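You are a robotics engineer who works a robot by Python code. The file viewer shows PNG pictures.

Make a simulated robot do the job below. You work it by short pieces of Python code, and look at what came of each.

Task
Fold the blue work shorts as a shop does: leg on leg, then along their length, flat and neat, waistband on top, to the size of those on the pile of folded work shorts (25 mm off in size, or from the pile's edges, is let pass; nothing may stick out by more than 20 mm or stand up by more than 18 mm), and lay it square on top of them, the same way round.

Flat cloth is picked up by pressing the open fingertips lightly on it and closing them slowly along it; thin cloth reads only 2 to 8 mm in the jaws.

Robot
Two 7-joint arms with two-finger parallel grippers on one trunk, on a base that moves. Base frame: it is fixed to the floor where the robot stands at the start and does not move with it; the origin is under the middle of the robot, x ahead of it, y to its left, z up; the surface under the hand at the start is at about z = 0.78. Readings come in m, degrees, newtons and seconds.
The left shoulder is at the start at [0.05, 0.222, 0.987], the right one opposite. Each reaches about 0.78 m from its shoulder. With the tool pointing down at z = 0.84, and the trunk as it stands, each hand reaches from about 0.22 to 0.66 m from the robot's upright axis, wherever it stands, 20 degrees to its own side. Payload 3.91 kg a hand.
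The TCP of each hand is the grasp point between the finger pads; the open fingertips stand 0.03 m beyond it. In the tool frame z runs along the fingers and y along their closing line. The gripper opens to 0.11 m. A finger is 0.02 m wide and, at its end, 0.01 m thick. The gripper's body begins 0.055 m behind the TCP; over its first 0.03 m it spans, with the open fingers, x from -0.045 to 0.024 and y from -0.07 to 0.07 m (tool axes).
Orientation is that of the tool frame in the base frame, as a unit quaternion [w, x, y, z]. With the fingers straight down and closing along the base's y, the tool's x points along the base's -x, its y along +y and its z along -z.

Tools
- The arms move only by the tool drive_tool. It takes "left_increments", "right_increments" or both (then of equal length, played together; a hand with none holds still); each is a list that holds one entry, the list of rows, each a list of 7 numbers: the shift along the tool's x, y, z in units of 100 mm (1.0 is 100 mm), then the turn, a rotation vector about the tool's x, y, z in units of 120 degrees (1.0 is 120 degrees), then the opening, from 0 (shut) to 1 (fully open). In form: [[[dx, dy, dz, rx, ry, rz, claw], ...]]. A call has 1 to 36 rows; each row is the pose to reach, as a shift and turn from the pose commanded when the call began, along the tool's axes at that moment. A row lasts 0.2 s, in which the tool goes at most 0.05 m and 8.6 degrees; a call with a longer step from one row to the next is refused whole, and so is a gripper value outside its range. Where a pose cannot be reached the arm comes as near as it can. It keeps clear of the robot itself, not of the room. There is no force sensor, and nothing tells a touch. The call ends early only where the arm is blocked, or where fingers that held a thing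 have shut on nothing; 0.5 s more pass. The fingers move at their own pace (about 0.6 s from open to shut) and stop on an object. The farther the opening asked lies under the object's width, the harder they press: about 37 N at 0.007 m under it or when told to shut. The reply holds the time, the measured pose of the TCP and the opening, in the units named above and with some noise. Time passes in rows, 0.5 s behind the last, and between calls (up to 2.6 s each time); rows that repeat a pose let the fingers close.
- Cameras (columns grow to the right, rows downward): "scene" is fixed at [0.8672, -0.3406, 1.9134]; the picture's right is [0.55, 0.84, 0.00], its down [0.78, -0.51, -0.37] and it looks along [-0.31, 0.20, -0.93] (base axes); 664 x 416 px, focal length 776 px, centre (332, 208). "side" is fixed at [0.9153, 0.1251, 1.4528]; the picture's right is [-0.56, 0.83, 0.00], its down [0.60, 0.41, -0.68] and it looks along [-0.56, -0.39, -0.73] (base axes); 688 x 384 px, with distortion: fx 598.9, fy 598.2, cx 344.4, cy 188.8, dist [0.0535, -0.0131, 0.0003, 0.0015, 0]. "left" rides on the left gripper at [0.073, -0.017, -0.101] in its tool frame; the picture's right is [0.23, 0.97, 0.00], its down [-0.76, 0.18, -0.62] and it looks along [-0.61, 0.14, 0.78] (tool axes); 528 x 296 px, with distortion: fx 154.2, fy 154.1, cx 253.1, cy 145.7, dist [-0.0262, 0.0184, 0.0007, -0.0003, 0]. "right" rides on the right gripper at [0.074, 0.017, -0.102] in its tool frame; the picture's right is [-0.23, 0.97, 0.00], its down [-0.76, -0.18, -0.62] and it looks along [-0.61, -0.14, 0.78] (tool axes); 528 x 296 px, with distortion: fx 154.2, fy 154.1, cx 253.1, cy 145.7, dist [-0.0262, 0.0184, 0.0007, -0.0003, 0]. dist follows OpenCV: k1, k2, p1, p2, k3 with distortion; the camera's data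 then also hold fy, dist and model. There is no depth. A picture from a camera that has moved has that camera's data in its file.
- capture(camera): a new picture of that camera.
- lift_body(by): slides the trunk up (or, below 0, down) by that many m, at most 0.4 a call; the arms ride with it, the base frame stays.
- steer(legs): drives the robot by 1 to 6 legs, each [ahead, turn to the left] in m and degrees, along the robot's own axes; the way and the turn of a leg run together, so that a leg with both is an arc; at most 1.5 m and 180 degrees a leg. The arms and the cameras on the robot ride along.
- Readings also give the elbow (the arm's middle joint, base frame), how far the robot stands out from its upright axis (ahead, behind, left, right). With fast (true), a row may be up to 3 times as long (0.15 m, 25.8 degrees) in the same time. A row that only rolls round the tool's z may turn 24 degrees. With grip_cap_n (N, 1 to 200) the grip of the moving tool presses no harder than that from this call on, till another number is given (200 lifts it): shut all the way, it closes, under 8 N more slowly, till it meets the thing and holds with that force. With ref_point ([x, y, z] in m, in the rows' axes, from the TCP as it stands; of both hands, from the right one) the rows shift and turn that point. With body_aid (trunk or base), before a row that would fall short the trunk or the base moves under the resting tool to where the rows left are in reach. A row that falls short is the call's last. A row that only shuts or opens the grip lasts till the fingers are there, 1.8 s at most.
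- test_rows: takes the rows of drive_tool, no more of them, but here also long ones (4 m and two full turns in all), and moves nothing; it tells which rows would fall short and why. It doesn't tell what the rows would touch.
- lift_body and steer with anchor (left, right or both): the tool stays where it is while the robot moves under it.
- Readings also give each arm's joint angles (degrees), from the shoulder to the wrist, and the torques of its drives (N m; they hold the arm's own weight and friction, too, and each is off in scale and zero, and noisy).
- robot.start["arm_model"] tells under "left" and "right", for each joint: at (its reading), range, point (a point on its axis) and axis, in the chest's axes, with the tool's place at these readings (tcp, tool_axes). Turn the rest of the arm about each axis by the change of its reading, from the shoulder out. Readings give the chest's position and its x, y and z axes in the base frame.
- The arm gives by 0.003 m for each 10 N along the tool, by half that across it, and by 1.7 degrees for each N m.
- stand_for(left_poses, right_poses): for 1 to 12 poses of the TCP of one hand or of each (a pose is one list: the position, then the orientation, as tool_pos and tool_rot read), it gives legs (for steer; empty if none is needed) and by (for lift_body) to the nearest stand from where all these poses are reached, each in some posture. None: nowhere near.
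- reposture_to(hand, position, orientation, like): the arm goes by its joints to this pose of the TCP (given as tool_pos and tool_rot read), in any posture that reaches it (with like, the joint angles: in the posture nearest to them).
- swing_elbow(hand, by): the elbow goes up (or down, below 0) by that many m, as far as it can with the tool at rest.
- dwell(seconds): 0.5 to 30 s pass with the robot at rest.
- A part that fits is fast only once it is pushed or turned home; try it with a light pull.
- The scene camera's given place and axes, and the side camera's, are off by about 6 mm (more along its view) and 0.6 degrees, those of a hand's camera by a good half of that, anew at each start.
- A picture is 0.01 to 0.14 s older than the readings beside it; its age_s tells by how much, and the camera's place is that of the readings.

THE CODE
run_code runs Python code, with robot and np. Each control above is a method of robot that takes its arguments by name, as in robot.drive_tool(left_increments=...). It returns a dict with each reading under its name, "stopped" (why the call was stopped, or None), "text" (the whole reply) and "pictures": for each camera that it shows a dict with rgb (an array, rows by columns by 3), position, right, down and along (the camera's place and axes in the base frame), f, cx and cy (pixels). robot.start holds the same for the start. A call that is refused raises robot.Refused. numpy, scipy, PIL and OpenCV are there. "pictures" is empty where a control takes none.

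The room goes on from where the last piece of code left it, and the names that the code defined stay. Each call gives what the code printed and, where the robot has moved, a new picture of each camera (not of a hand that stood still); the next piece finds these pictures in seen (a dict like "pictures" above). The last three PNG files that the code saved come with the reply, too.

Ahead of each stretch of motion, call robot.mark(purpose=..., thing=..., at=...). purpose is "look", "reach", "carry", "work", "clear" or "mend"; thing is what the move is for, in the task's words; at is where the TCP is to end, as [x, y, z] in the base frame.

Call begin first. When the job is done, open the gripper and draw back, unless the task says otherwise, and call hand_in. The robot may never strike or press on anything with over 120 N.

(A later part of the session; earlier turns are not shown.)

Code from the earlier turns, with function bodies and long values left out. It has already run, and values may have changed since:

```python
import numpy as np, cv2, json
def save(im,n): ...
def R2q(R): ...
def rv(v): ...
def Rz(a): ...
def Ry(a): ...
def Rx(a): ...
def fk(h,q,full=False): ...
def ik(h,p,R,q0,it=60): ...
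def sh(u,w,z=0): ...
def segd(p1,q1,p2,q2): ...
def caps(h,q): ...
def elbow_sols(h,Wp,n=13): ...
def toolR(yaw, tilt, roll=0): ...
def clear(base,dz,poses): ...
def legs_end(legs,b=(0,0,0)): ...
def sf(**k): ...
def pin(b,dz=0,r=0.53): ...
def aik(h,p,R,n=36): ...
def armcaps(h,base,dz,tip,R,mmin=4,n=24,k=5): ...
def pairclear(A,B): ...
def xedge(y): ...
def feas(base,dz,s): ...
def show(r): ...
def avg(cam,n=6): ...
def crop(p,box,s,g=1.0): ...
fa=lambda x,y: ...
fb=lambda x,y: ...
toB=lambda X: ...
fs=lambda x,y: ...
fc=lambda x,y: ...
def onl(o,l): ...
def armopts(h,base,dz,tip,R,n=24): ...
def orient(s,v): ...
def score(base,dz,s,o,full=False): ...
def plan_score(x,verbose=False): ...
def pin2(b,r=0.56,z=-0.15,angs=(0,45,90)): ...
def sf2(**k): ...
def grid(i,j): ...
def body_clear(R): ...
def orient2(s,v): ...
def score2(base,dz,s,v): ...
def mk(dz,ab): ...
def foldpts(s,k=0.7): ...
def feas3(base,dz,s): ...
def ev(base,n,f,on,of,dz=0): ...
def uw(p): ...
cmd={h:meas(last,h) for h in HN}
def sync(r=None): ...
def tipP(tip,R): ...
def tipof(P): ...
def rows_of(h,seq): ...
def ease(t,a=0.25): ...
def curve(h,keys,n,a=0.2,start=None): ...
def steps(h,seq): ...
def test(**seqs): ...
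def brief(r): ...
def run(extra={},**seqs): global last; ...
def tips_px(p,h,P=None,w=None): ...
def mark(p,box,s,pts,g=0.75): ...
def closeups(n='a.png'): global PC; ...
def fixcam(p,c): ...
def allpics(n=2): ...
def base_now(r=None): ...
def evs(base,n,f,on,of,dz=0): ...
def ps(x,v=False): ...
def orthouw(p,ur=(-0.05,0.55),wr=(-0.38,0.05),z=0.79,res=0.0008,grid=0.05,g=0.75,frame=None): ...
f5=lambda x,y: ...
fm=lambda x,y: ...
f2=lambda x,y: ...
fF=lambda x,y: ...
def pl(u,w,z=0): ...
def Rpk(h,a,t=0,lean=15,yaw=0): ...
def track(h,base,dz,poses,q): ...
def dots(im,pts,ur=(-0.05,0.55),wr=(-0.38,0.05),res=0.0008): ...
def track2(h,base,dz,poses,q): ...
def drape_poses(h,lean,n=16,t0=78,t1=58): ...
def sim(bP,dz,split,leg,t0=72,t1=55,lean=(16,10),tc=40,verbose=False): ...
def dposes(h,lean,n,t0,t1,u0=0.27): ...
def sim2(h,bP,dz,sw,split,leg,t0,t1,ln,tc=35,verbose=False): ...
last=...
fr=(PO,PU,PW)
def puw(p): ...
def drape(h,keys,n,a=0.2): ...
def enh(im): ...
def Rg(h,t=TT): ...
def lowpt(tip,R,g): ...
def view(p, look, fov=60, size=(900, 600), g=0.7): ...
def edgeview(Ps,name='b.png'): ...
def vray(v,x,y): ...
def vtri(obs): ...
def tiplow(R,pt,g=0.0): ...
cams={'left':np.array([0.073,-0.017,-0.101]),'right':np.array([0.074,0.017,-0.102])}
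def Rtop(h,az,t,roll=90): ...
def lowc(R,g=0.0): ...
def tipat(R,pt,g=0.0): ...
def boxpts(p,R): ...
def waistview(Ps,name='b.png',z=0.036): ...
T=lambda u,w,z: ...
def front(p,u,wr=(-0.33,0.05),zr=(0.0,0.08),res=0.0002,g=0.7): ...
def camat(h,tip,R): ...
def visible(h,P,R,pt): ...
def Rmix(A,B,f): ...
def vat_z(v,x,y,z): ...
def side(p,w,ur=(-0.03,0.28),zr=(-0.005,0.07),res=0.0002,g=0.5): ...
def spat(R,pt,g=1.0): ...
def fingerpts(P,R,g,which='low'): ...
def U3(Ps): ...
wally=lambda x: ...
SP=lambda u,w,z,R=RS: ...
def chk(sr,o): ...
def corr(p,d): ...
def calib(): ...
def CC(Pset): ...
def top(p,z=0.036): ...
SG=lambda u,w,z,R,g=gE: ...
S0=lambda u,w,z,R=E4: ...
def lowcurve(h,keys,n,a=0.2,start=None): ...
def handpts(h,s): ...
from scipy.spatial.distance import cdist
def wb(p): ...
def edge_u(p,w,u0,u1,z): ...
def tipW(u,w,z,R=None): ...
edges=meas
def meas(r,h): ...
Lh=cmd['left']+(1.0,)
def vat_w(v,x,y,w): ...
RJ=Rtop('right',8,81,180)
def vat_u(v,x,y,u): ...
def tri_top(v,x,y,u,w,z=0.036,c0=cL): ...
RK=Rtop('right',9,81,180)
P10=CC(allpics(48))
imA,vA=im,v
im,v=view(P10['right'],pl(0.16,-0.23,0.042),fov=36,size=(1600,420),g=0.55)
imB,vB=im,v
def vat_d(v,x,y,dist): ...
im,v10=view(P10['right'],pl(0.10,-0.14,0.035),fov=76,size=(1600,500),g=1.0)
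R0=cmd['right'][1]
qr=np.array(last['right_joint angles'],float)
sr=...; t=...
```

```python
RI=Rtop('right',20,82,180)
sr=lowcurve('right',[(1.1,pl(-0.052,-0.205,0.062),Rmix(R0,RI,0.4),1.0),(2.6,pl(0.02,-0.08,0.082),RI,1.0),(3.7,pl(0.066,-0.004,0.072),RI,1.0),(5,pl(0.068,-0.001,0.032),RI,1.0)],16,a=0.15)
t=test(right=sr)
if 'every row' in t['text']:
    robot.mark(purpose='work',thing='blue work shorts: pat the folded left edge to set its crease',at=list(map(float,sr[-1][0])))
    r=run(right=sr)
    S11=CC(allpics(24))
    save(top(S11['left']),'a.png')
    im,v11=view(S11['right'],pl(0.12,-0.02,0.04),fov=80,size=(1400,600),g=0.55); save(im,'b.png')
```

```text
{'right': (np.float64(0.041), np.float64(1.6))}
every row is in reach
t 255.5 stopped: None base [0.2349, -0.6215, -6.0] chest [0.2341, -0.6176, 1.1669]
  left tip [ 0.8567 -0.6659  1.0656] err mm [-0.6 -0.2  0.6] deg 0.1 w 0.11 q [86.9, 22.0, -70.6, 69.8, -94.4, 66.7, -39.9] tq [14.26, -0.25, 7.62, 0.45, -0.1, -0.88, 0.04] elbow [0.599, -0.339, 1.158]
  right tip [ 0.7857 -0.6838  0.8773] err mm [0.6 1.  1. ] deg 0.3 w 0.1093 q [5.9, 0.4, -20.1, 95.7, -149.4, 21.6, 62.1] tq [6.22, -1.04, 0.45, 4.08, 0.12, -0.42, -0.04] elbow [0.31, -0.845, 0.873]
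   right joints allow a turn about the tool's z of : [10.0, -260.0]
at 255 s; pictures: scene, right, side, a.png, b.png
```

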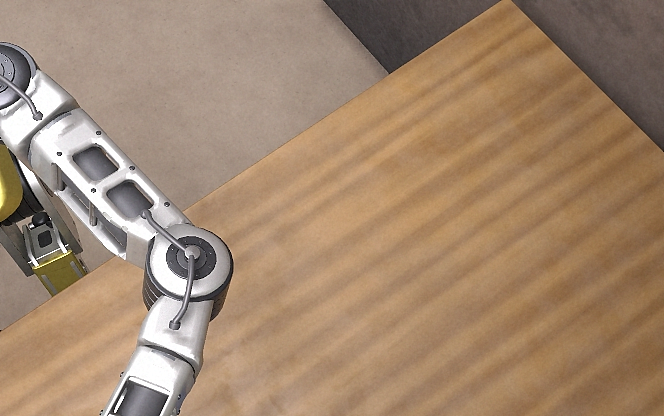

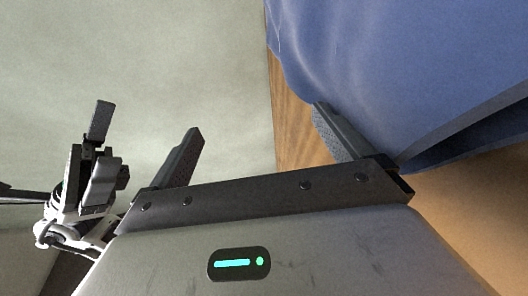

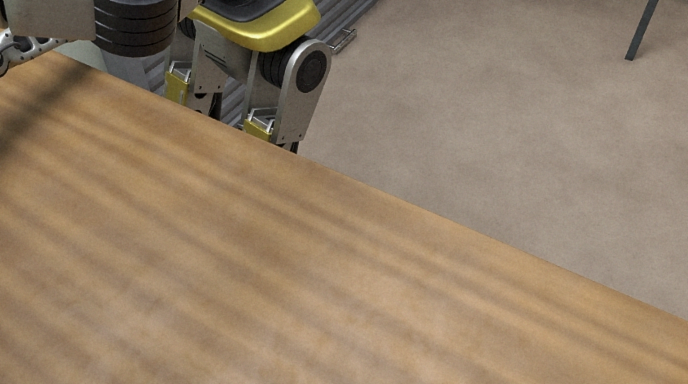

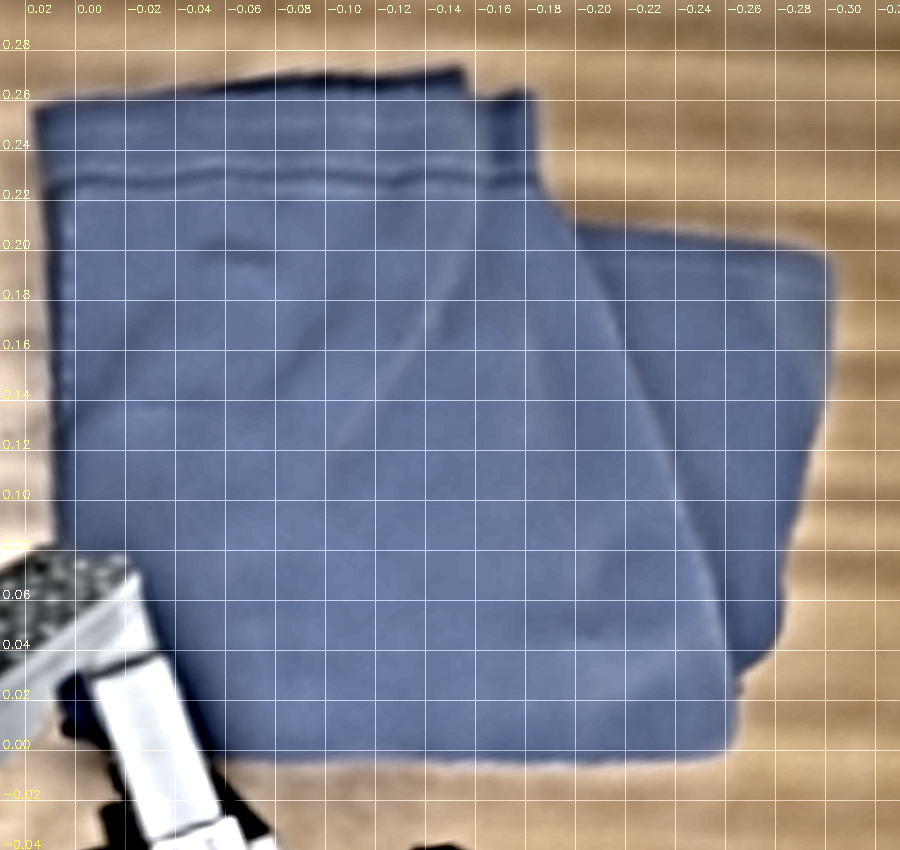

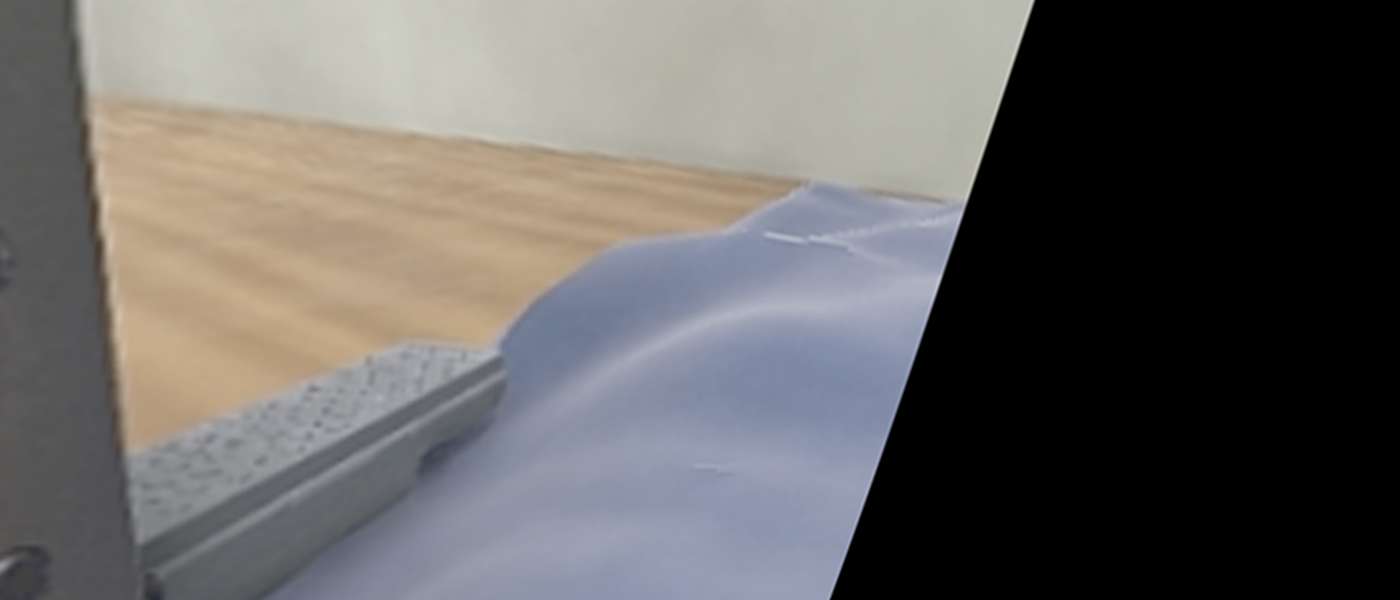

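```python
for x,y in((545,295),(620,245),(730,230),(810,183),(850,188),(900,198)):
    print((x,y),[vat_w(v11,x,y,w).round(3).tolist() for w in(0.005,-0.002,-0.01)])
R0=cmd['right'][1]; qr=np.array(last['right_joint angles'],float)
Ra=Rtop('right',18,81,180); Rb=Rtop('right',16,81,180); Rc=Rtop('right',10,81,180)
def hop(p0,R0,p1,R1,zt,n):
    a=pl(*p0); b=pl(*p1); A_=a*0.85+b*0.15; B_=a*0.15+b*0.85; A_[2]=B_[2]=0.78+zt-0.008; M=(a+b)/2; M[2]=0.78+zt
    return lowcurve('right',[(1,A_,Rmix(R0,R1,0.15),1.0),(1.6,M,Rmix(R0,R1,0.5),1.0),(2.2,B_,Rmix(R0,R1,0.85),1.0),(3.4,b,R1,1.0)],n,a=0.2,start=(a,R0,1.0))
p1=(0.068,-0.001,0.032); p2=(0.128,-0.001,0.031); p3=(0.198,-0.004,0.031); p4=(0.248,-0.103,0.032)
sr=hop(p1,R0,p2,Ra,0.068,8); sr+=[sr[-1]]
sr+=hop(p2,Ra,p3,Rb,0.066,8); sr+=[sr[-1]]
sr+=hop(p3,Rb,p4,Rc,0.068,10)
o,q=track2('right',base_now(),0.18,[(tipof(s[:2]),s[1]) for s in sr],qr)
chk(sr,o); t=test(right=sr)
print(min(cdist(handpts('left',Lh),handpts('right',b)).min() for b in sr))
```

```text
(545, 295) [[0.099, 0.005, 0.042], [0.092, -0.002, 0.046], [0.084, -0.01, 0.05]]
(620, 245) [[0.124, 0.005, 0.048], [0.116, -0.002, 0.051], [0.106, -0.01, 0.054]]
(730, 230) [[0.173, 0.005, 0.041], [0.161, -0.002, 0.044], [0.148, -0.01, 0.048]]
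(810, 183) [[0.222, 0.005, 0.046], [0.208, -0.002, 0.049], [0.192, -0.01, 0.053]]
(850, 188) [[0.255, 0.005, 0.039], [0.239, -0.002, 0.042], [0.22, -0.01, 0.046]]
(900, 198) [[0.307, 0.005, 0.026], [0.288, -0.002, 0.03], [0.266, -0.01, 0.035]]
fing maxw 0.009 minz 0.036 body z over cloth 0.045 cam-wall 0.374 wrist-wall 0.412 ([6, 0, -20, 96, -149, 22, 62], [0.31, -0.84, 0.87], 15, np.float64(0.0))
fing maxw 0.009 minz 0.050 body z over cloth 0.059 cam-wall 0.374 wrist-wall 0.413 ([7, -1, -19, 98, -151, 25, 63], [0.31, -0.84, 0.87], 13, np.float64(0.0))
fing maxw 0.009 minz 0.061 body z over cloth 0.070 cam-wall 0.375 wrist-wall 0.414 ([8, -3, -18, 98, -153, 28, 64], [0.32, -0.83, 0.88], 11, np.float64(0.0))
fing maxw 0.009 minz 0.065 body z over cloth 0.075 cam-wall 0.376 wrist-wall 0.417 ([12, -4, -17, 94, -154, 28, 64], [0.34, -0.82, 0.88], 10, np.float64(0.0))
fing maxw 0.009 minz 0.057 body z over cloth 0.068 cam-wall 0.378 wrist-wall 0.420 ([15, -5, -17, 88, -153, 26, 63], [0.36, -0.82, 0.89], 11, np.float64(0.0))
fing maxw 0.009 minz 0.046 body z over cloth 0.057 cam-wall 0.378 wrist-wall 0.420 ([16, -5, -18, 85, -152, 23, 63], [0.36, -0.82, 0.89], 12, np.float64(0.0))
fing maxw 0.009 minz 0.034 body z over cloth 0.044 cam-wall 0.378 wrist-wall 0.421 ([17, -4, -19, 82, -150, 20, 62], [0.37, -0.83, 0.89], 14, np.float64(0.0))
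fing maxw 0.009 minz 0.029 body z over cloth 0.039 cam-wall 0.379 wrist-wall 0.421 ([17, -4, -19, 81, -150, 19, 62], [0.37, -0.83, 0.89], 14, np.float64(0.0))
fing maxw 0.009 minz 0.029 body z over cloth 0.039 cam-wall 0.379 wrist-wall 0.421 ([17, -4, -19, 81, -150, 19, 62], [0.37, -0.83, 0.89], 14, np.float64(0.0))
fing maxw 0.009 minz 0.035 body z over cloth 0.045 cam-wall 0.379 wrist-wall 0.421 ([17, -4, -19, 82, -150, 21, 62], [0.37, -0.83, 0.89], 14, np.float64(0.0))
fing maxw 0.009 minz 0.048 body z over cloth 0.059 cam-wall 0.379 wrist-wall 0.421 ([17, -5, -17, 83, -152, 23, 63], [0.37, -0.82, 0.89], 12, np.float64(0.0))
fing maxw 0.008 minz 0.059 body z over cloth 0.069 cam-wall 0.379 wrist-wall 0.422 ([20, -7, -16, 82, -153, 24, 63], [0.38, -0.82, 0.9], 11, np.float64(0.0))
fing maxw 0.007 minz 0.064 body z over cloth 0.074 cam-wall 0.379 wrist-wall 0.424 ([24, -8, -16, 76, -153, 23, 63], [0.4, -0.81, 0.91], 11, np.float64(0.0))
fing maxw 0.006 minz 0.055 body z over cloth 0.066 cam-wall 0.380 wrist-wall 0.425 ([29, -8, -17, 68, -151, 19, 62], [0.42, -0.82, 0.92], 13, np.float64(0.0))
fing maxw 0.006 minz 0.045 body z over cloth 0.056 cam-wall 0.380 wrist-wall 0.426 ([30, -7, -18, 64, -148, 15, 61], [0.43, -0.82, 0.92], 16, np.float64(0.0))
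fing maxw 0.006 minz 0.033 body z over cloth 0.044 cam-wall 0.380 wrist-wall 0.426 ([31, -6, -21, 60, -145, 12, 61], [0.43, -0.83, 0.93], 17, np.float64(0.0))
fing maxw 0.006 minz 0.029 body z over cloth 0.039 cam-wall 0.380 wrist-wall 0.426 ([32, -5, -22, 59, -144, 11, 61], [0.43, -0.83, 0.93], 18, np.float64(0.0))
fing maxw 0.006 minz 0.029 body z over cloth 0.039 cam-wall 0.380 wrist-wall 0.426 ([32, -5, -22, 59, -144, 11, 61], [0.43, -0.83, 0.93], 18, np.float64(0.0))
fing maxw 0.006 minz 0.033 body z over cloth 0.043 cam-wall 0.380 wrist-wall 0.426 ([31, -6, -21, 60, -145, 12, 61], [0.43, -0.83, 0.93], 17, np.float64(0.0))
fing maxw 0.003 minz 0.044 body z over cloth 0.054 cam-wall 0.378 wrist-wall 0.424 ([31, -7, -18, 62, -147, 15, 61], [0.43, -0.82, 0.93], 16, np.float64(0.0))
fing maxw -0.005 minz 0.055 body z over cloth 0.065 cam-wall 0.370 wrist-wall 0.418 ([32, -7, -17, 63, -148, 17, 62], [0.44, -0.82, 0.93], 16, np.float64(0.0))
fing maxw -0.022 minz 0.063 body z over cloth 0.073 cam-wall 0.356 wrist-wall 0.405 ([34, -6, -16, 62, -148, 17, 62], [0.44, -0.83, 0.93], 16, np.float64(0.0))
fing maxw -0.050 minz 0.066 body z over cloth 0.076 cam-wall 0.331 wrist-wall 0.383 ([37, -3, -17, 58, -144, 15, 61], [0.46, -0.84, 0.94], 20, np.float64(0.0))
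fing maxw -0.076 minz 0.059 body z over cloth 0.070 cam-wall 0.307 wrist-wall 0.362 ([42, 1, -22, 51, -135, 11, 60], [0.47, -0.86, 0.96], 24, np.float64(0.0))
fing maxw -0.085 minz 0.051 body z over cloth 0.062 cam-wall 0.299 wrist-wall 0.355 ([44, 3, -27, 47, -128, 7, 59], [0.48, -0.87, 0.97], 26, np.float64(0.0))
fing maxw -0.091 minz 0.042 body z over cloth 0.052 cam-wall 0.294 wrist-wall 0.350 ([47, 6, -38, 43, -119, 2, 59], [0.49, -0.89, 0.98], 29, np.float64(0.0))
fing maxw -0.093 minz 0.033 body z over cloth 0.043 cam-wall 0.293 wrist-wall 0.349 ([50, 7, -48, 40, -114, -3, 64], [0.49, -0.89, 0.99], 30, np.float64(0.0))
fing maxw -0.093 minz 0.030 body z over cloth 0.040 cam-wall 0.293 wrist-wall 0.349 ([51, 8, -50, 39, -114, -4, 66], [0.49, -0.89, 0.99], 31, np.float64(0.0))
{'right': (np.float64(0.031), np.float64(1.5))}
every row is in reach
0.045247862386781815
at 255 s; pictures: scene, side
```

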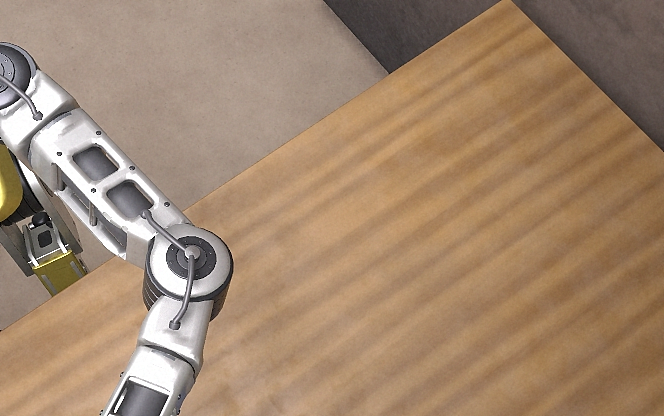

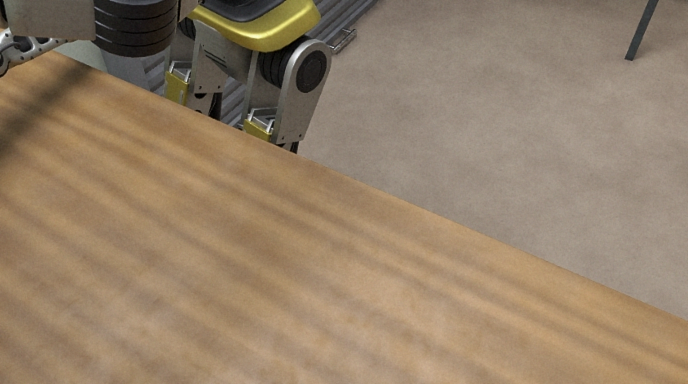

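```python
robot.mark(purpose='work',thing='blue work shorts: pat the left edge and the waistband flat',at=list(map(float,sr[-1][0])))
r=run(right=sr)
S12=CC(allpics(24))
save(top(S12['left']),'a.png')
im,v12=view(S12['right'],pl(0.22,-0.08,0.04),fov=80,size=(1400,700),g=0.55); save(im,'b.png')
```

```text
t 261.3 stopped: None base [0.2349, -0.6215, -6.0] chest [0.234, -0.6175, 1.1668]
  left tip [ 0.8567 -0.6658  1.0657] err mm [-0.7 -0.1  0.7] deg 0.2 w 0.11 q [86.9, 22.0, -70.6, 69.8, -94.4, 66.7, -39.9] tq [14.25, -0.69, 7.52, 0.48, -0.08, -0.89, 0.04] elbow [0.599, -0.339, 1.158]
  right tip [ 0.9749 -0.7716  0.8774] err mm [0.5 1.1 1.1] deg 0.3 w 0.1095 q [51.1, 7.8, -51.4, 38.6, -114.9, -4.4, 68.1] tq [13.39, 0.57, 2.7, 2.88, -0.03, -0.45, -0.08] elbow [0.496, -0.894, 0.9901]
   right joints allow a turn about the tool's z of : [120.0, -280.0]
at 261 s; pictures: scene, right, side, a.png, b.png
```

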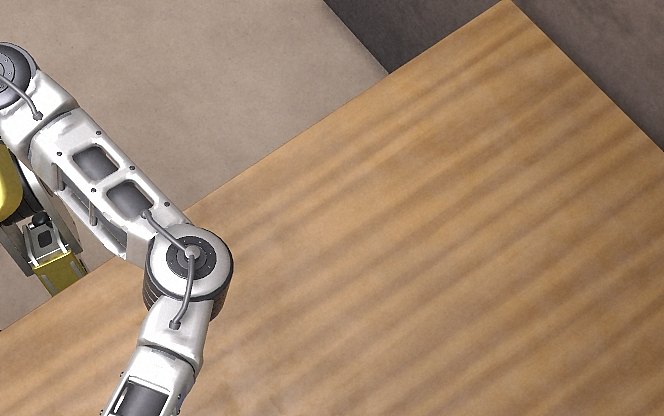

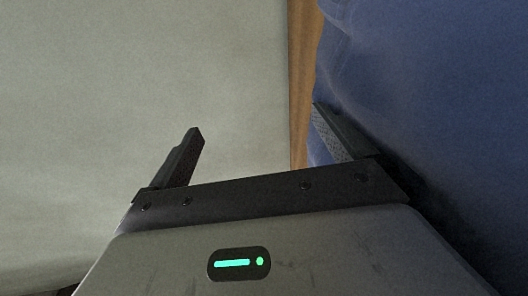

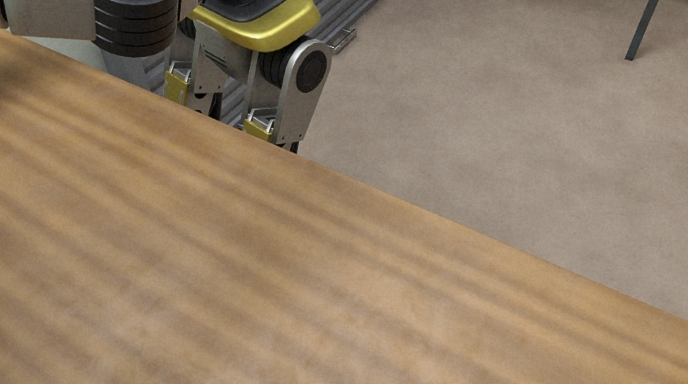

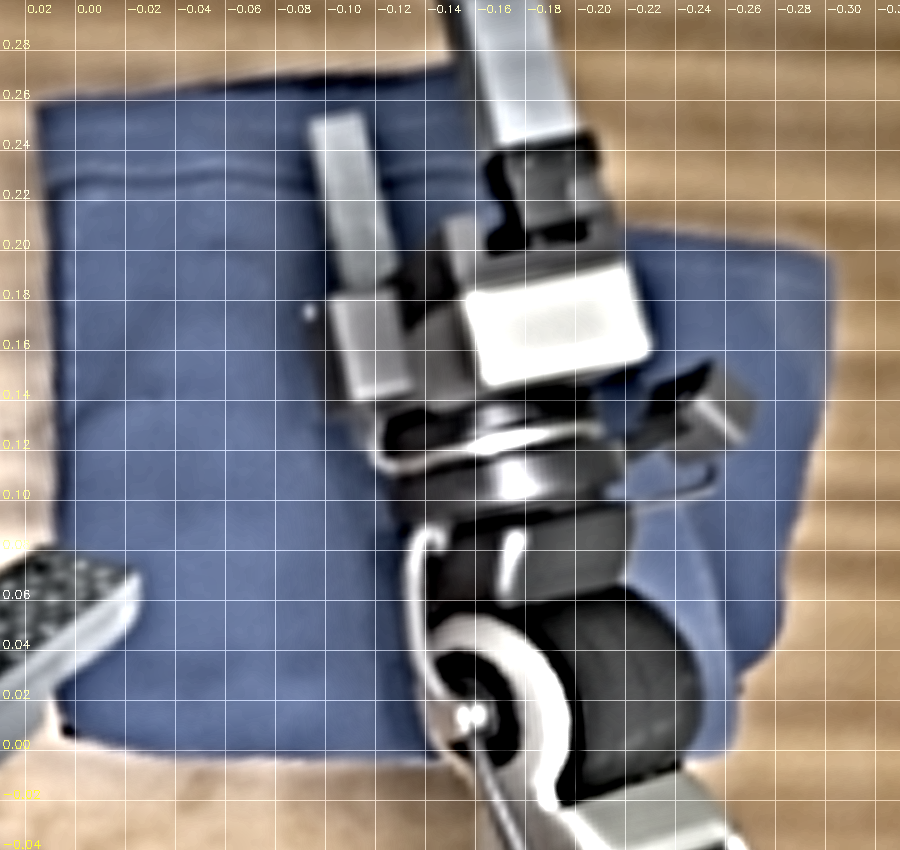

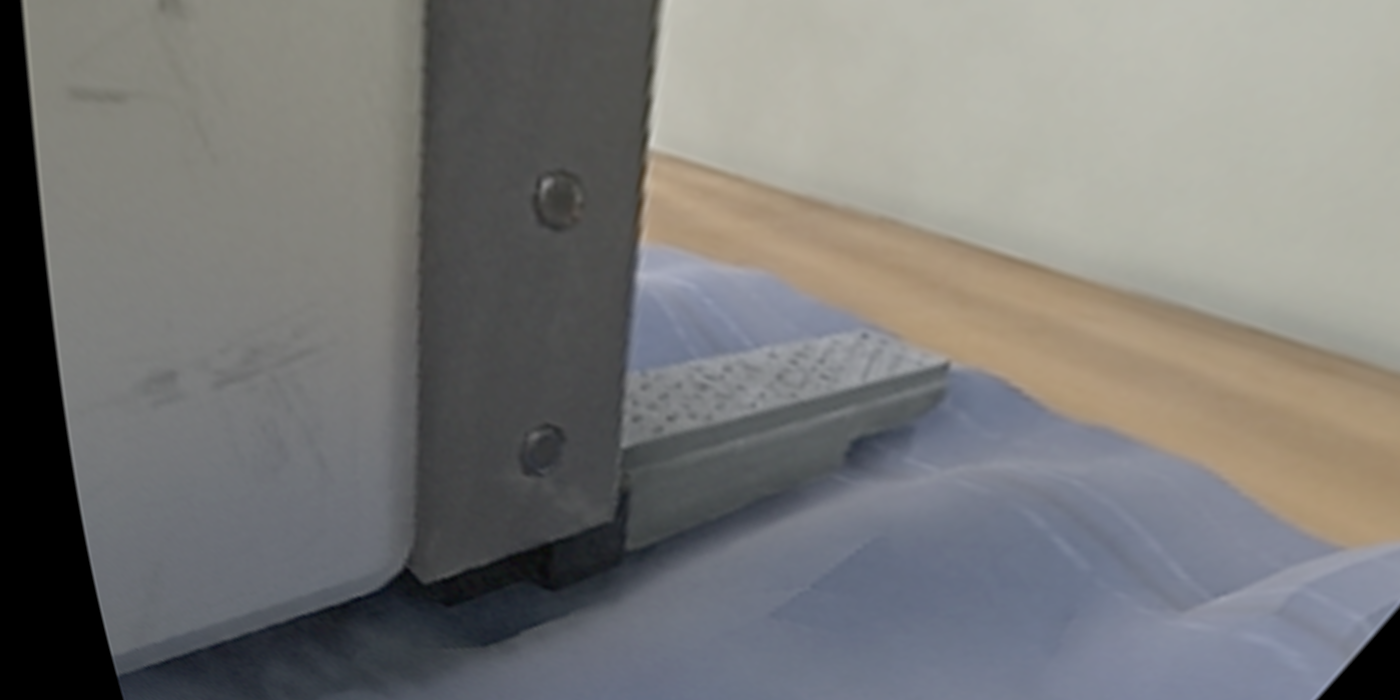

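```python
R0=cmd['right'][1]; qr=np.array(last['right_joint angles'],float)
Rd=Rtop('right',4,81,180); RK=Rtop('right',14,81,180); p5=(0.250,-0.134,0.032)
sr=hop(p4,R0,p5,Rd,0.060,7); sr+=[sr[-1]]
sr+=lowcurve('right',[(0.9,pl(0.247,-0.135,0.062),Rd,1.0),(1.7,pl(0.19,-0.142,0.078),Rmix(Rd,RK,0.3),1.0),(4,pl(-0.035,-0.172,0.070),RK,1.0),(5.2,pl(-0.062,-0.176,0.014),RK,1.0)],17,a=0.15,start=(pl(*p5),Rd,1.0))
o,q=track2('right',base_now(),0.18,[(tipof(s[:2]),s[1]) for s in sr],qr)
print(min(x[2] for x in o),min(x[1][1] for x in o)); t=test(right=sr)
print([ (round(float(U3(fingerpts(*s))[:,0].max()),3),round(float(U3(fingerpts(*s))[:,2].min()),3)) for s in sr])
if 'every row' in t['text'] and steps('right',sr)[0]<=0.05:
    robot.mark(purpose='work',thing='blue work shorts: pat the last wave, then draw back',at=list(map(float,sr[-1][0])))
    r=run(right=sr)
    S13=CC(allpics(48))
    save(top(S13['left']),'a.png')
    im,v13=view(S13['right'],pl(0.10,-0.11,0.04),fov=66,size=(1600,500),g=0.55); save(im,'b.png')
    edges(S13); print(puw(S13['right']['position']))
```

```text
18 -0.98
{'right': (np.float64(0.043), np.float64(2.1))}
every row is in reach
[(0.251, 0.035), (0.251, 0.046), (0.252, 0.056), (0.252, 0.053), (0.252, 0.044), (0.252, 0.034), (0.252, 0.03), (0.252, 0.03), (0.252, 0.033), (0.252, 0.041), (0.251, 0.052), (0.248, 0.062), (0.225, 0.071), (0.193, 0.076), (0.159, 0.076), (0.119, 0.075), (0.076, 0.074), (0.035, 0.073), (-0.0, 0.071), (-0.025, 0.069), (-0.038, 0.064), (-0.049, 0.049), (-0.056, 0.03), (-0.058, 0.016), (-0.058, 0.012)]
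t 266.9 stopped: None base [0.2349, -0.6215, -6.0] chest [0.2344, -0.6176, 1.1671]
  left tip [ 0.857  -0.666   1.0658] err mm [-0.3 -0.3  0.8] deg 0.1 w 0.11 q [86.9, 22.0, -70.6, 69.8, -94.4, 66.7, -39.9] tq [13.99, -0.36, 7.51, 0.57, -0.14, -0.97, 0.04] elbow [0.599, -0.339, 1.159]
  right tip [ 0.6719 -0.8694  0.8581] err mm [0.6 0.8 0. ] deg 0.1 w 0.1097 q [-18.9, 26.8, -4.0, 113.2, -107.1, 14.7, 39.9] tq [3.01, 3.42, 2.41, 5.03, 0.25, -0.62, -0.08] elbow [0.179, -0.969, 0.909]
   right joints allow a turn about the tool's z of : [140.0, -270.0]
nose [-0.0048, -0.0054, -0.0044, -0.0046, -0.005] far [0.2708, 0.2736, 0.2752, 0.2766, 0.2772, 0.2776, 0.2792]
[-0.1615 -0.2791  0.0818]
at 267 s; pictures: scene, right, side, a.png, b.png
```

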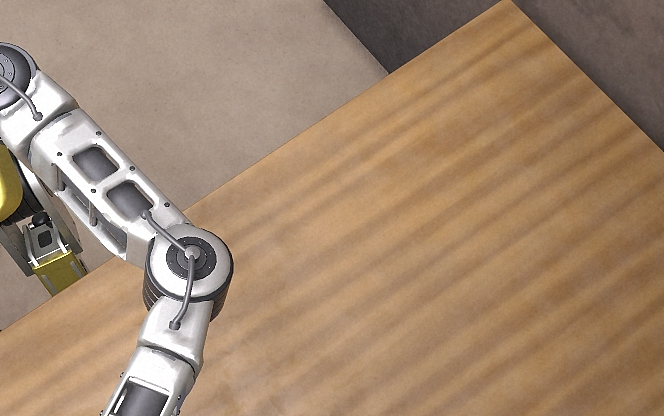

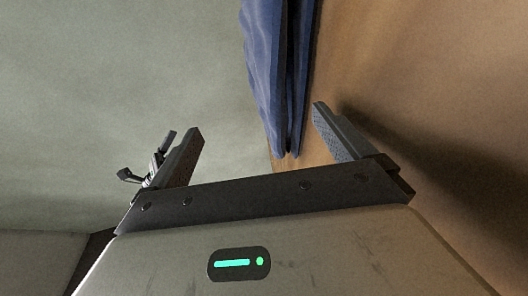

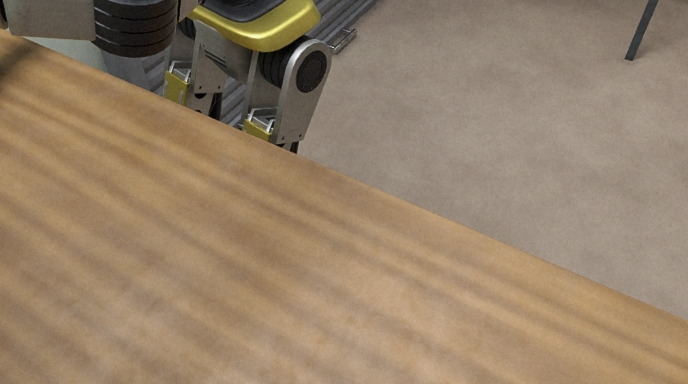

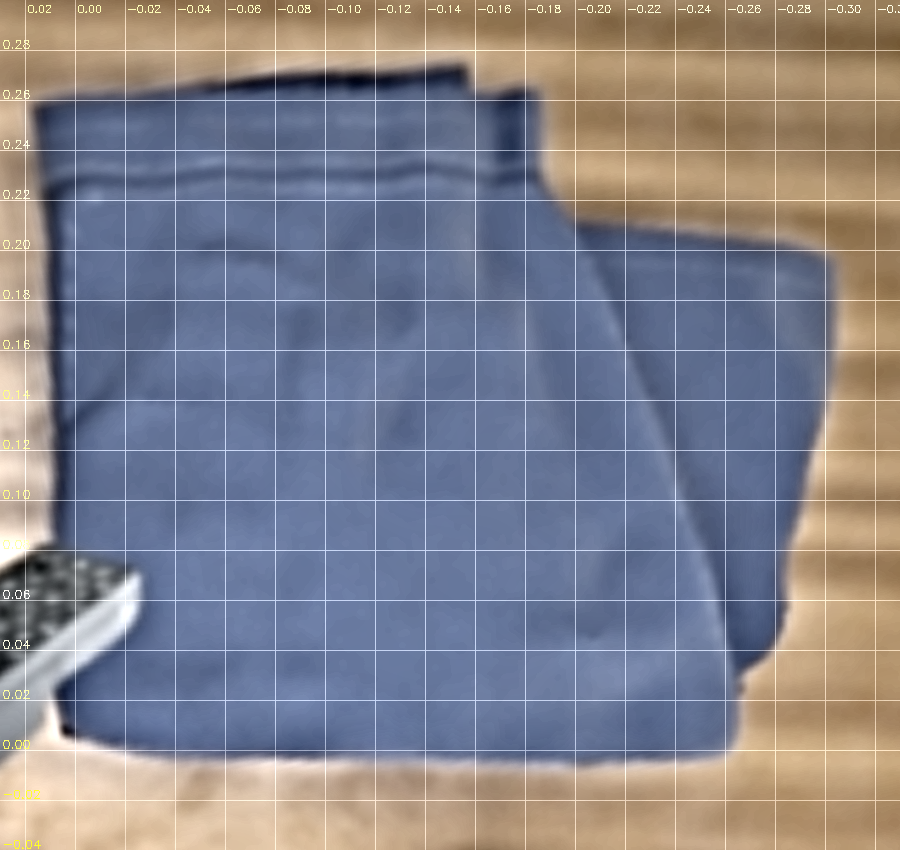

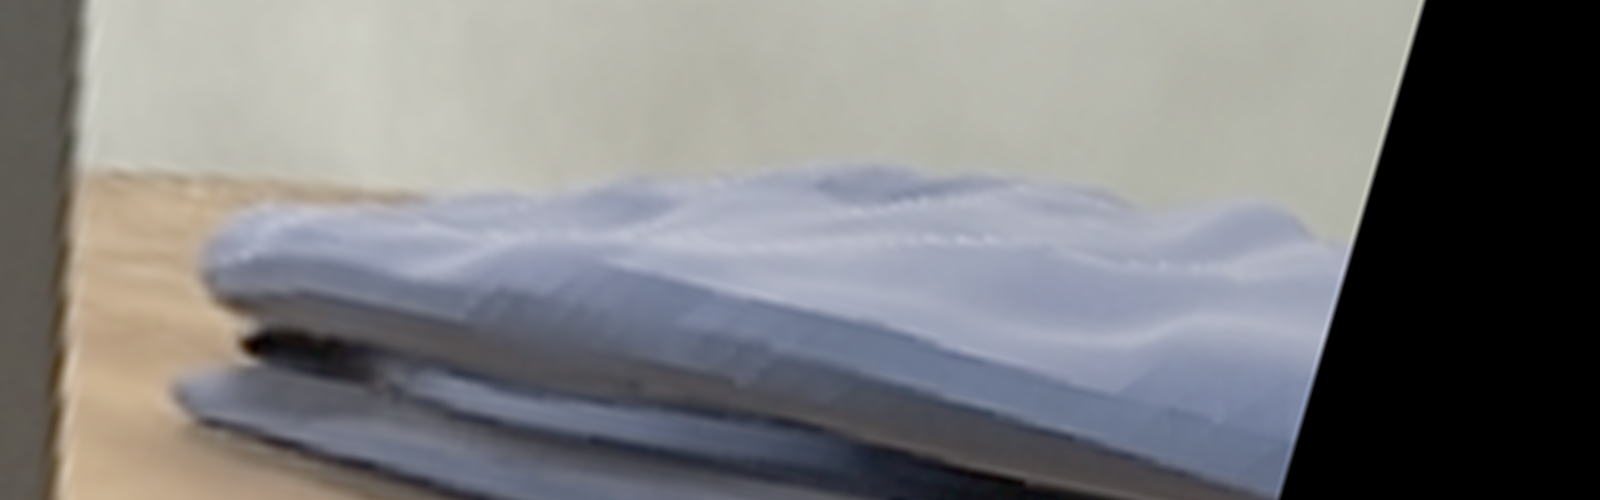

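```python
im,_=view(S13['right'],pl(0.10,-0.11,0.04),fov=66,size=(1600,500),g=1.0)
for x in range(250,1340,40):
    col=im[:,x-2:x+3,0].astype(float).mean(1); 
    gcol=-np.diff(cv2.GaussianBlur(col[:,None],(1,7),1.5)[:,0]); i=150+np.argmax(gcol[150:250])
    print(x,i,[vat_d(v13,x,i,d).round(3).tolist() for d in(0.30,0.34,0.38,0.42,0.46)])
im,vC=view(S13['right'],pl(0.17,-0.09,0.048),fov=28,size=(1600,420),g=0.55); save(im,'a.png')
p=S13['left']; o_=orthouw(p,(-0.01,0.28),(-0.22,0.03),z=0.78+0.048,frame=fr,res=0.0003,grid=0.02)
g_=o_[...,2].astype(float); m=np.median(g_[200:700,200:600]); save(np.clip((g_-m)*6+128,0,255).astype(np.uint8),'b.png')
```

```text
250 216 [[0.002, -0.027, 0.053], [0.023, 0.006, 0.049], [0.045, 0.04, 0.045], [0.067, 0.073, 0.041], [0.089, 0.107, 0.037]]
290 226 [[0.008, -0.032, 0.05], [0.031, 0.001, 0.046], [0.054, 0.034, 0.042], [0.076, 0.067, 0.037], [0.099, 0.1, 0.033]]
330 218 [[0.015, -0.037, 0.052], [0.039, -0.004, 0.048], [0.062, 0.028, 0.044], [0.086, 0.06, 0.04], [0.11, 0.092, 0.036]]
370 190 [[0.022, -0.042, 0.058], [0.047, -0.01, 0.054], [0.072, 0.021, 0.051], [0.096, 0.053, 0.048], [0.121, 0.084, 0.045]]
410 191 [[0.029, -0.048, 0.057], [0.055, -0.017, 0.054], [0.08, 0.014, 0.051], [0.106, 0.045, 0.048], [0.131, 0.076, 0.044]]
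450 237 [[0.036, -0.053, 0.046], [0.062, -0.023, 0.041], [0.088, 0.007, 0.037], [0.115, 0.037, 0.032], [0.141, 0.067, 0.027]]
490 193 [[0.043, -0.06, 0.056], [0.07, -0.03, 0.053], [0.097, -0.001, 0.05], [0.125, 0.028, 0.046], [0.152, 0.058, 0.043]]
530 242 [[0.049, -0.066, 0.044], [0.077, -0.037, 0.039], [0.106, -0.009, 0.034], [0.134, 0.02, 0.03], [0.162, 0.048, 0.024]]
570 241 [[0.056, -0.072, 0.044], [0.085, -0.045, 0.039], [0.114, -0.017, 0.034], [0.143, 0.01, 0.03], [0.172, 0.038, 0.024]]
610 242 [[0.062, -0.079, 0.044], [0.092, -0.053, 0.039], [0.122, -0.026, 0.034], [0.152, 0.0, 0.029], [0.182, 0.027, 0.024]]
650 195 [[0.069, -0.087, 0.055], [0.1, -0.061, 0.052], [0.13, -0.036, 0.048], [0.161, -0.01, 0.045], [0.192, 0.016, 0.041]]
690 249 [[0.075, -0.094, 0.042], [0.106, -0.07, 0.037], [0.138, -0.045, 0.031], [0.169, -0.02, 0.026], [0.201, 0.004, 0.021]]
730 172 [[0.081, -0.102, 0.061], [0.113, -0.079, 0.058], [0.145, -0.055, 0.055], [0.178, -0.031, 0.052], [0.21, -0.008, 0.05]]
770 174 [[0.086, -0.11, 0.06], [0.119, -0.088, 0.057], [0.152, -0.065, 0.054], [0.186, -0.042, 0.052], [0.219, -0.02, 0.049]]
810 173 [[0.092, -0.118, 0.06], [0.126, -0.097, 0.058], [0.159, -0.075, 0.055], [0.193, -0.054, 0.052], [0.227, -0.032, 0.049]]
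850 216 [[0.097, -0.127, 0.05], [0.131, -0.106, 0.046], [0.166, -0.086, 0.042], [0.2, -0.066, 0.037], [0.235, -0.045, 0.033]]
890 167 [[0.102, -0.135, 0.062], [0.137, -0.116, 0.059], [0.172, -0.096, 0.057], [0.207, -0.077, 0.054], [0.242, -0.058, 0.051]]
930 179 [[0.106, -0.144, 0.059], [0.142, -0.126, 0.056], [0.178, -0.107, 0.053], [0.213, -0.089, 0.05], [0.249, -0.071, 0.047]]
970 245 [[0.11, -0.152, 0.043], [0.147, -0.136, 0.038], [0.183, -0.119, 0.033], [0.219, -0.102, 0.028], [0.256, -0.085, 0.022]]
1010 178 [[0.114, -0.161, 0.06], [0.151, -0.145, 0.057], [0.188, -0.129, 0.054], [0.224, -0.114, 0.051], [0.261, -0.098, 0.048]]
1050 200 [[0.118, -0.17, 0.054], [0.155, -0.155, 0.051], [0.192, -0.141, 0.047], [0.23, -0.126, 0.044], [0.267, -0.111, 0.04]]
1090 187 [[0.121, -0.178, 0.058], [0.159, -0.165, 0.054], [0.196, -0.152, 0.051], [0.234, -0.138, 0.048], [0.272, -0.125, 0.045]]
1130 201 [[0.124, -0.187, 0.055], [0.162, -0.175, 0.051], [0.2, -0.163, 0.047], [0.238, -0.15, 0.044], [0.276, -0.138, 0.04]]
1170 238 [[0.127, -0.196, 0.046], [0.165, -0.185, 0.041], [0.204, -0.174, 0.037], [0.242, -0.163, 0.032], [0.281, -0.152, 0.027]]
1210 222 [[0.129, -0.205, 0.05], [0.168, -0.195, 0.046], [0.207, -0.185, 0.042], [0.245, -0.175, 0.038], [0.284, -0.165, 0.033]]
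1250 205 [[0.131, -0.213, 0.054], [0.17, -0.204, 0.051], [0.209, -0.195, 0.047], [0.248, -0.186, 0.044], [0.287, -0.178, 0.04]]
1290 215 [[0.133, -0.221, 0.052], [0.172, -0.214, 0.048], [0.211, -0.206, 0.045], [0.251, -0.198, 0.041], [0.29, -0.19, 0.037]]
1330 238 [[0.134, -0.23, 0.048], [0.174, -0.223, 0.043], [0.213, -0.217, 0.038], [0.253, -0.21, 0.034], [0.292, -0.204, 0.029]]
at 267 s; pictures: a.png, b.png
```

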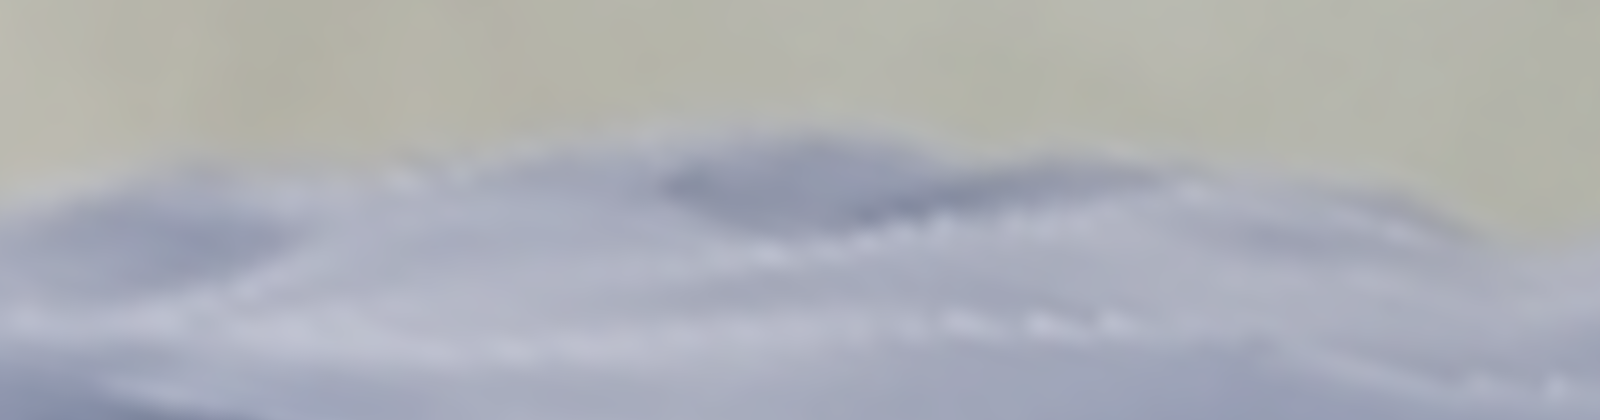

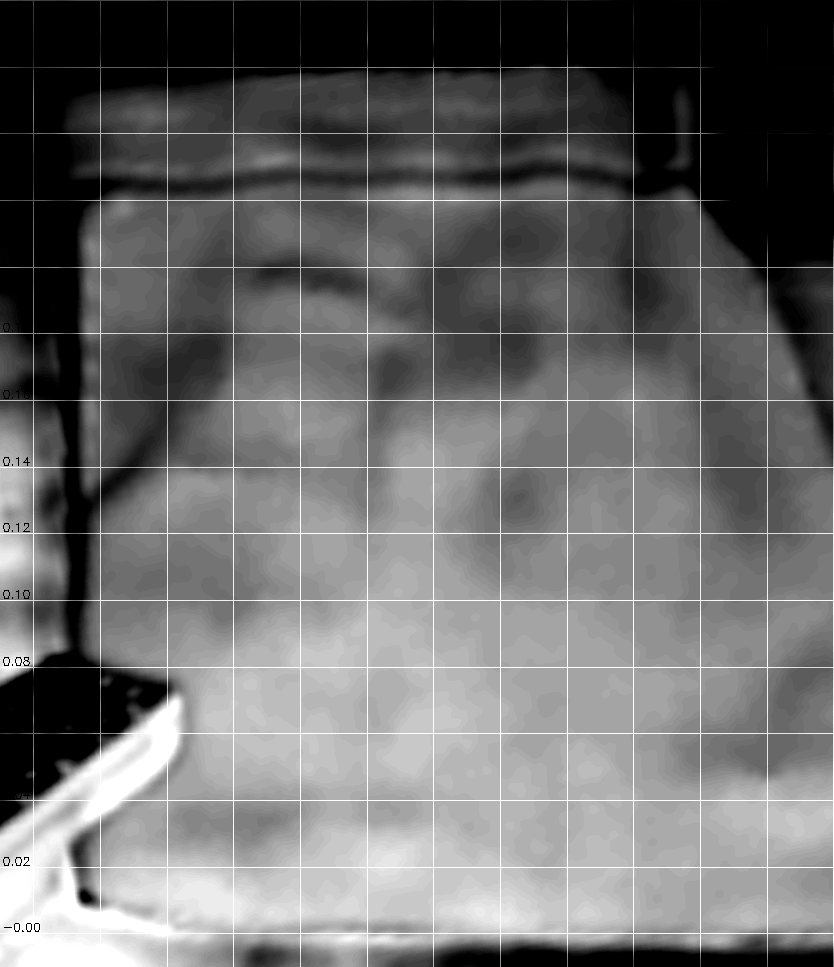

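```python
R0=cmd['right'][1]; qr=np.array(last['right_joint angles'],float)
Re=Rtop('right',9,81,180); p6=(0.250,-0.054,0.031)
sr=lowcurve('right',[(1.1,pl(-0.045,-0.168,0.064),R0,1.0),(2.0,pl(0.04,-0.135,0.078),Rmix(R0,Re,0.3),1.0),(4.1,pl(0.243,-0.057,0.068),Re,1.0),(5.4,pl(*p6),Re,1.0)],17,a=0.15); sr+=[sr[-1]]
sr+=lowcurve('right',[(0.9,pl(0.247,-0.056,0.062),Re,1.0),(1.7,pl(0.19,-0.08,0.076),Rmix(Re,RK,0.3),1.0),(4,pl(-0.035,-0.168,0.070),RK,1.0),(5.2,pl(-0.062,-0.176,0.014),RK,1.0)],18,a=0.15,start=(pl(*p6),Re,1.0))
o,q=track2('right',base_now(),0.18,[(tipof(s[:2]),s[1]) for s in sr],qr)
print(min(x[2] for x in o),min(x[1][1] for x in o)); t=test(right=sr)
print([ (round(float(U3(fingerpts(*s))[:,0].max()),3),round(float(U3(fingerpts(*s))[:,2].min()),3)) for s in sr])
gap=min(cdist(handpts('left',Lh),handpts('right',b)).min() for b in sr); print(gap)
if 'every row' in t['text'] and steps('right',sr)[0]<=0.05 and gap>0.04:
    robot.mark(purpose='work',thing='blue work shorts: pat the highest wave of the waistband',at=list(map(float,sr[17][0])))
    r=run(right=sr[:18])
    robot.mark(purpose='clear',thing='blue work shorts: lift off and draw back',at=list(map(float,sr[-1][0])))
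    r=run(right=sr[18:])
    S14=CC(allpics(48))
    save(top(S14['left']),'a.png')
    imo,_=view(S13['right'],pl(0.10,-0.11,0.04),fov=66,size=(1600,400),g=0.55)
    im,v14=view(S14['right'],pl(0.10,-0.11,0.04),fov=66,size=(1600,400),g=0.55); save(np.vstack([imo,im]),'b.png')
    edges(S14); print(puw(S14['right']['position']))
```

```text
13 -0.97
{'right': (np.float64(0.05), np.float64(0.6))}
every row is in reach
[(-0.058, 0.016), (-0.057, 0.029), (-0.052, 0.047), (-0.043, 0.06), (-0.023, 0.068), (0.018, 0.075), (0.058, 0.076), (0.101, 0.075), (0.148, 0.074), (0.191, 0.072), (0.226, 0.07), (0.245, 0.067), (0.249, 0.062), (0.251, 0.052), (0.253, 0.04), (0.253, 0.032), (0.253, 0.029), (0.253, 0.029), (0.253, 0.032), (0.253, 0.039), (0.252, 0.05), (0.25, 0.06), (0.234, 0.068), (0.204, 0.073), (0.174, 0.074), (0.138, 0.074), (0.098, 0.073), (0.057, 0.072), (0.02, 0.071), (-0.01, 0.07), (-0.03, 0.068), (-0.041, 0.062), (-0.051, 0.046), (-0.056, 0.028), (-0.058, 0.016), (-0.058, 0.012)]
0.06335663043282516
Traceback (most recent call last):
  File "code172", line 11, in <module>
    r=run(right=sr[:18])
  File "code24", line 43, in run
    r=robot.drive_tool(**{h+'_increments':[rows_of(h,s)] for h,s in seqs.items()},**extra)
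Refused: row 9 steps farther than a row can; nothing moved
at 267 s; pictures: scene, side
```

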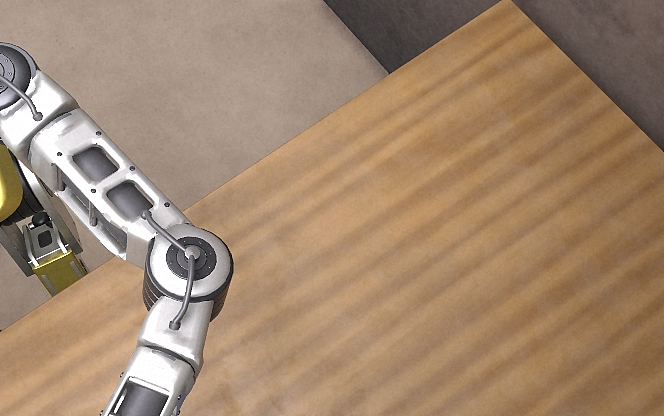

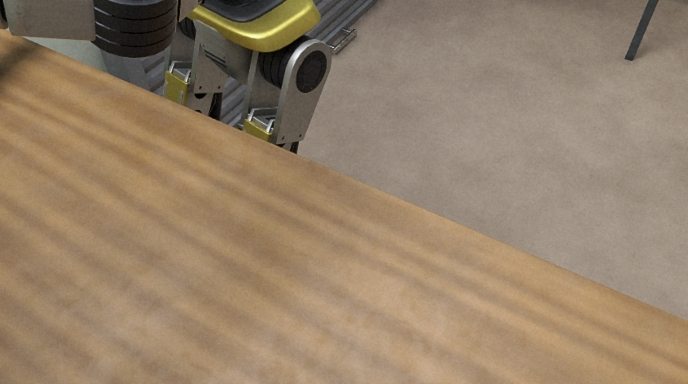

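```python
sa=lowcurve('right',[(1.1,pl(-0.045,-0.168,0.064),R0,1.0),(2.0,pl(0.04,-0.135,0.078),Rmix(R0,Re,0.3),1.0),(4.1,pl(0.243,-0.057,0.068),Re,1.0),(5.4,pl(*p6),Re,1.0)],19,a=0.15)
sb=lowcurve('right',[(0.9,pl(0.247,-0.056,0.062),Re,1.0),(1.7,pl(0.19,-0.08,0.076),Rmix(Re,RK,0.3),1.0),(4,pl(-0.035,-0.168,0.070),RK,1.0),(5.2,pl(-0.062,-0.176,0.014),RK,1.0)],18,a=0.15,start=(pl(*p6),Re,1.0))
print(steps('right',sa+sb))
if steps('right',sa+sb)[0]<=0.048:
    robot.mark(purpose='work',thing='blue work shorts: pat the highest wave of the waistband',at=list(map(float,sa[-1][0])))
    r=run(right=sa)
    if not r['stopped']:
        robot.mark(purpose='clear',thing='blue work shorts: lift off and draw back',at=list(map(float,sb[-1][0])))
        r=run(right=sb)
    S14=CC(allpics(48))
    save(top(S14['left']),'a.png')
    imo,_=view(S13['right'],pl(0.10,-0.11,0.04),fov=66,size=(1600,400),g=0.55)
    im,v14=view(S14['right'],pl(0.10,-0.11,0.04),fov=66,size=(1600,400),g=0.55); save(np.vstack([imo,im]),'b.png')
    edges(S14); print(puw(S14['right']['position']))
```

```text
(np.float64(0.045), np.float64(0.6))
t 270.9 stopped: None base [0.2349, -0.6215, -6.0] chest [0.2342, -0.6177, 1.1662]
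  left tip [ 0.8568 -0.666   1.0655] err mm [-0.5 -0.3  0.5] deg 0.1 w 0.11 q [87.0, 22.0, -70.6, 69.8, -94.4, 66.8, -39.9] tq [14.55, -0.44, 7.63, 0.52, -0.11, -0.89, 0.06] elbow [0.599, -0.339, 1.158]
  right tip [ 0.9733 -0.7233  0.8757] err mm [0.8 0.6 0.3] deg 0.4 w 0.1095 q [45.8, -4.4, -27.2, 37.1, -128.2, -0.3, 54.6] tq [13.12, -1.52, 1.26, 4.65, -0.01, -0.51, -0.02] elbow [0.487, -0.836, 0.973]
   right joints allow a turn about the tool's z of : [170.0, -260.0]
t 275.3 stopped: None base [0.2349, -0.6215, -6.0] chest [0.2344, -0.6176, 1.166]
  left tip [ 0.8569 -0.666   1.0654] err mm [-0.4 -0.3  0.4] deg 0.1 w 0.11 q [87.0, 22.0, -70.6, 69.8, -94.4, 66.8, -39.9] tq [14.57, -0.4, 7.68, 0.54, -0.1, -0.9, 0.05] elbow [0.599, -0.339, 1.158]
  right tip [ 0.6718 -0.8694  0.8581] err mm [ 0.5  0.8 -0.1] deg 0.1 w 0.1097 q [-19.1, 22.3, -0.7, 113.3, -105.4, 19.2, 35.2] tq [3.21, 3.13, 2.36, 5.53, 0.21, -0.47, -0.01] elbow [0.178, -0.948, 0.899]
   right joints allow a turn about the tool's z of : [120.0, -270.0]
nose [-0.0048, -0.0054, -0.0044, -0.0046, -0.005] far [0.2704, 0.2734, 0.275, 0.2762, 0.2768, 0.2772, 0.2788]
[-0.1615 -0.2792  0.0815]
at 275 s; pictures: scene, side, a.png, b.png
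```

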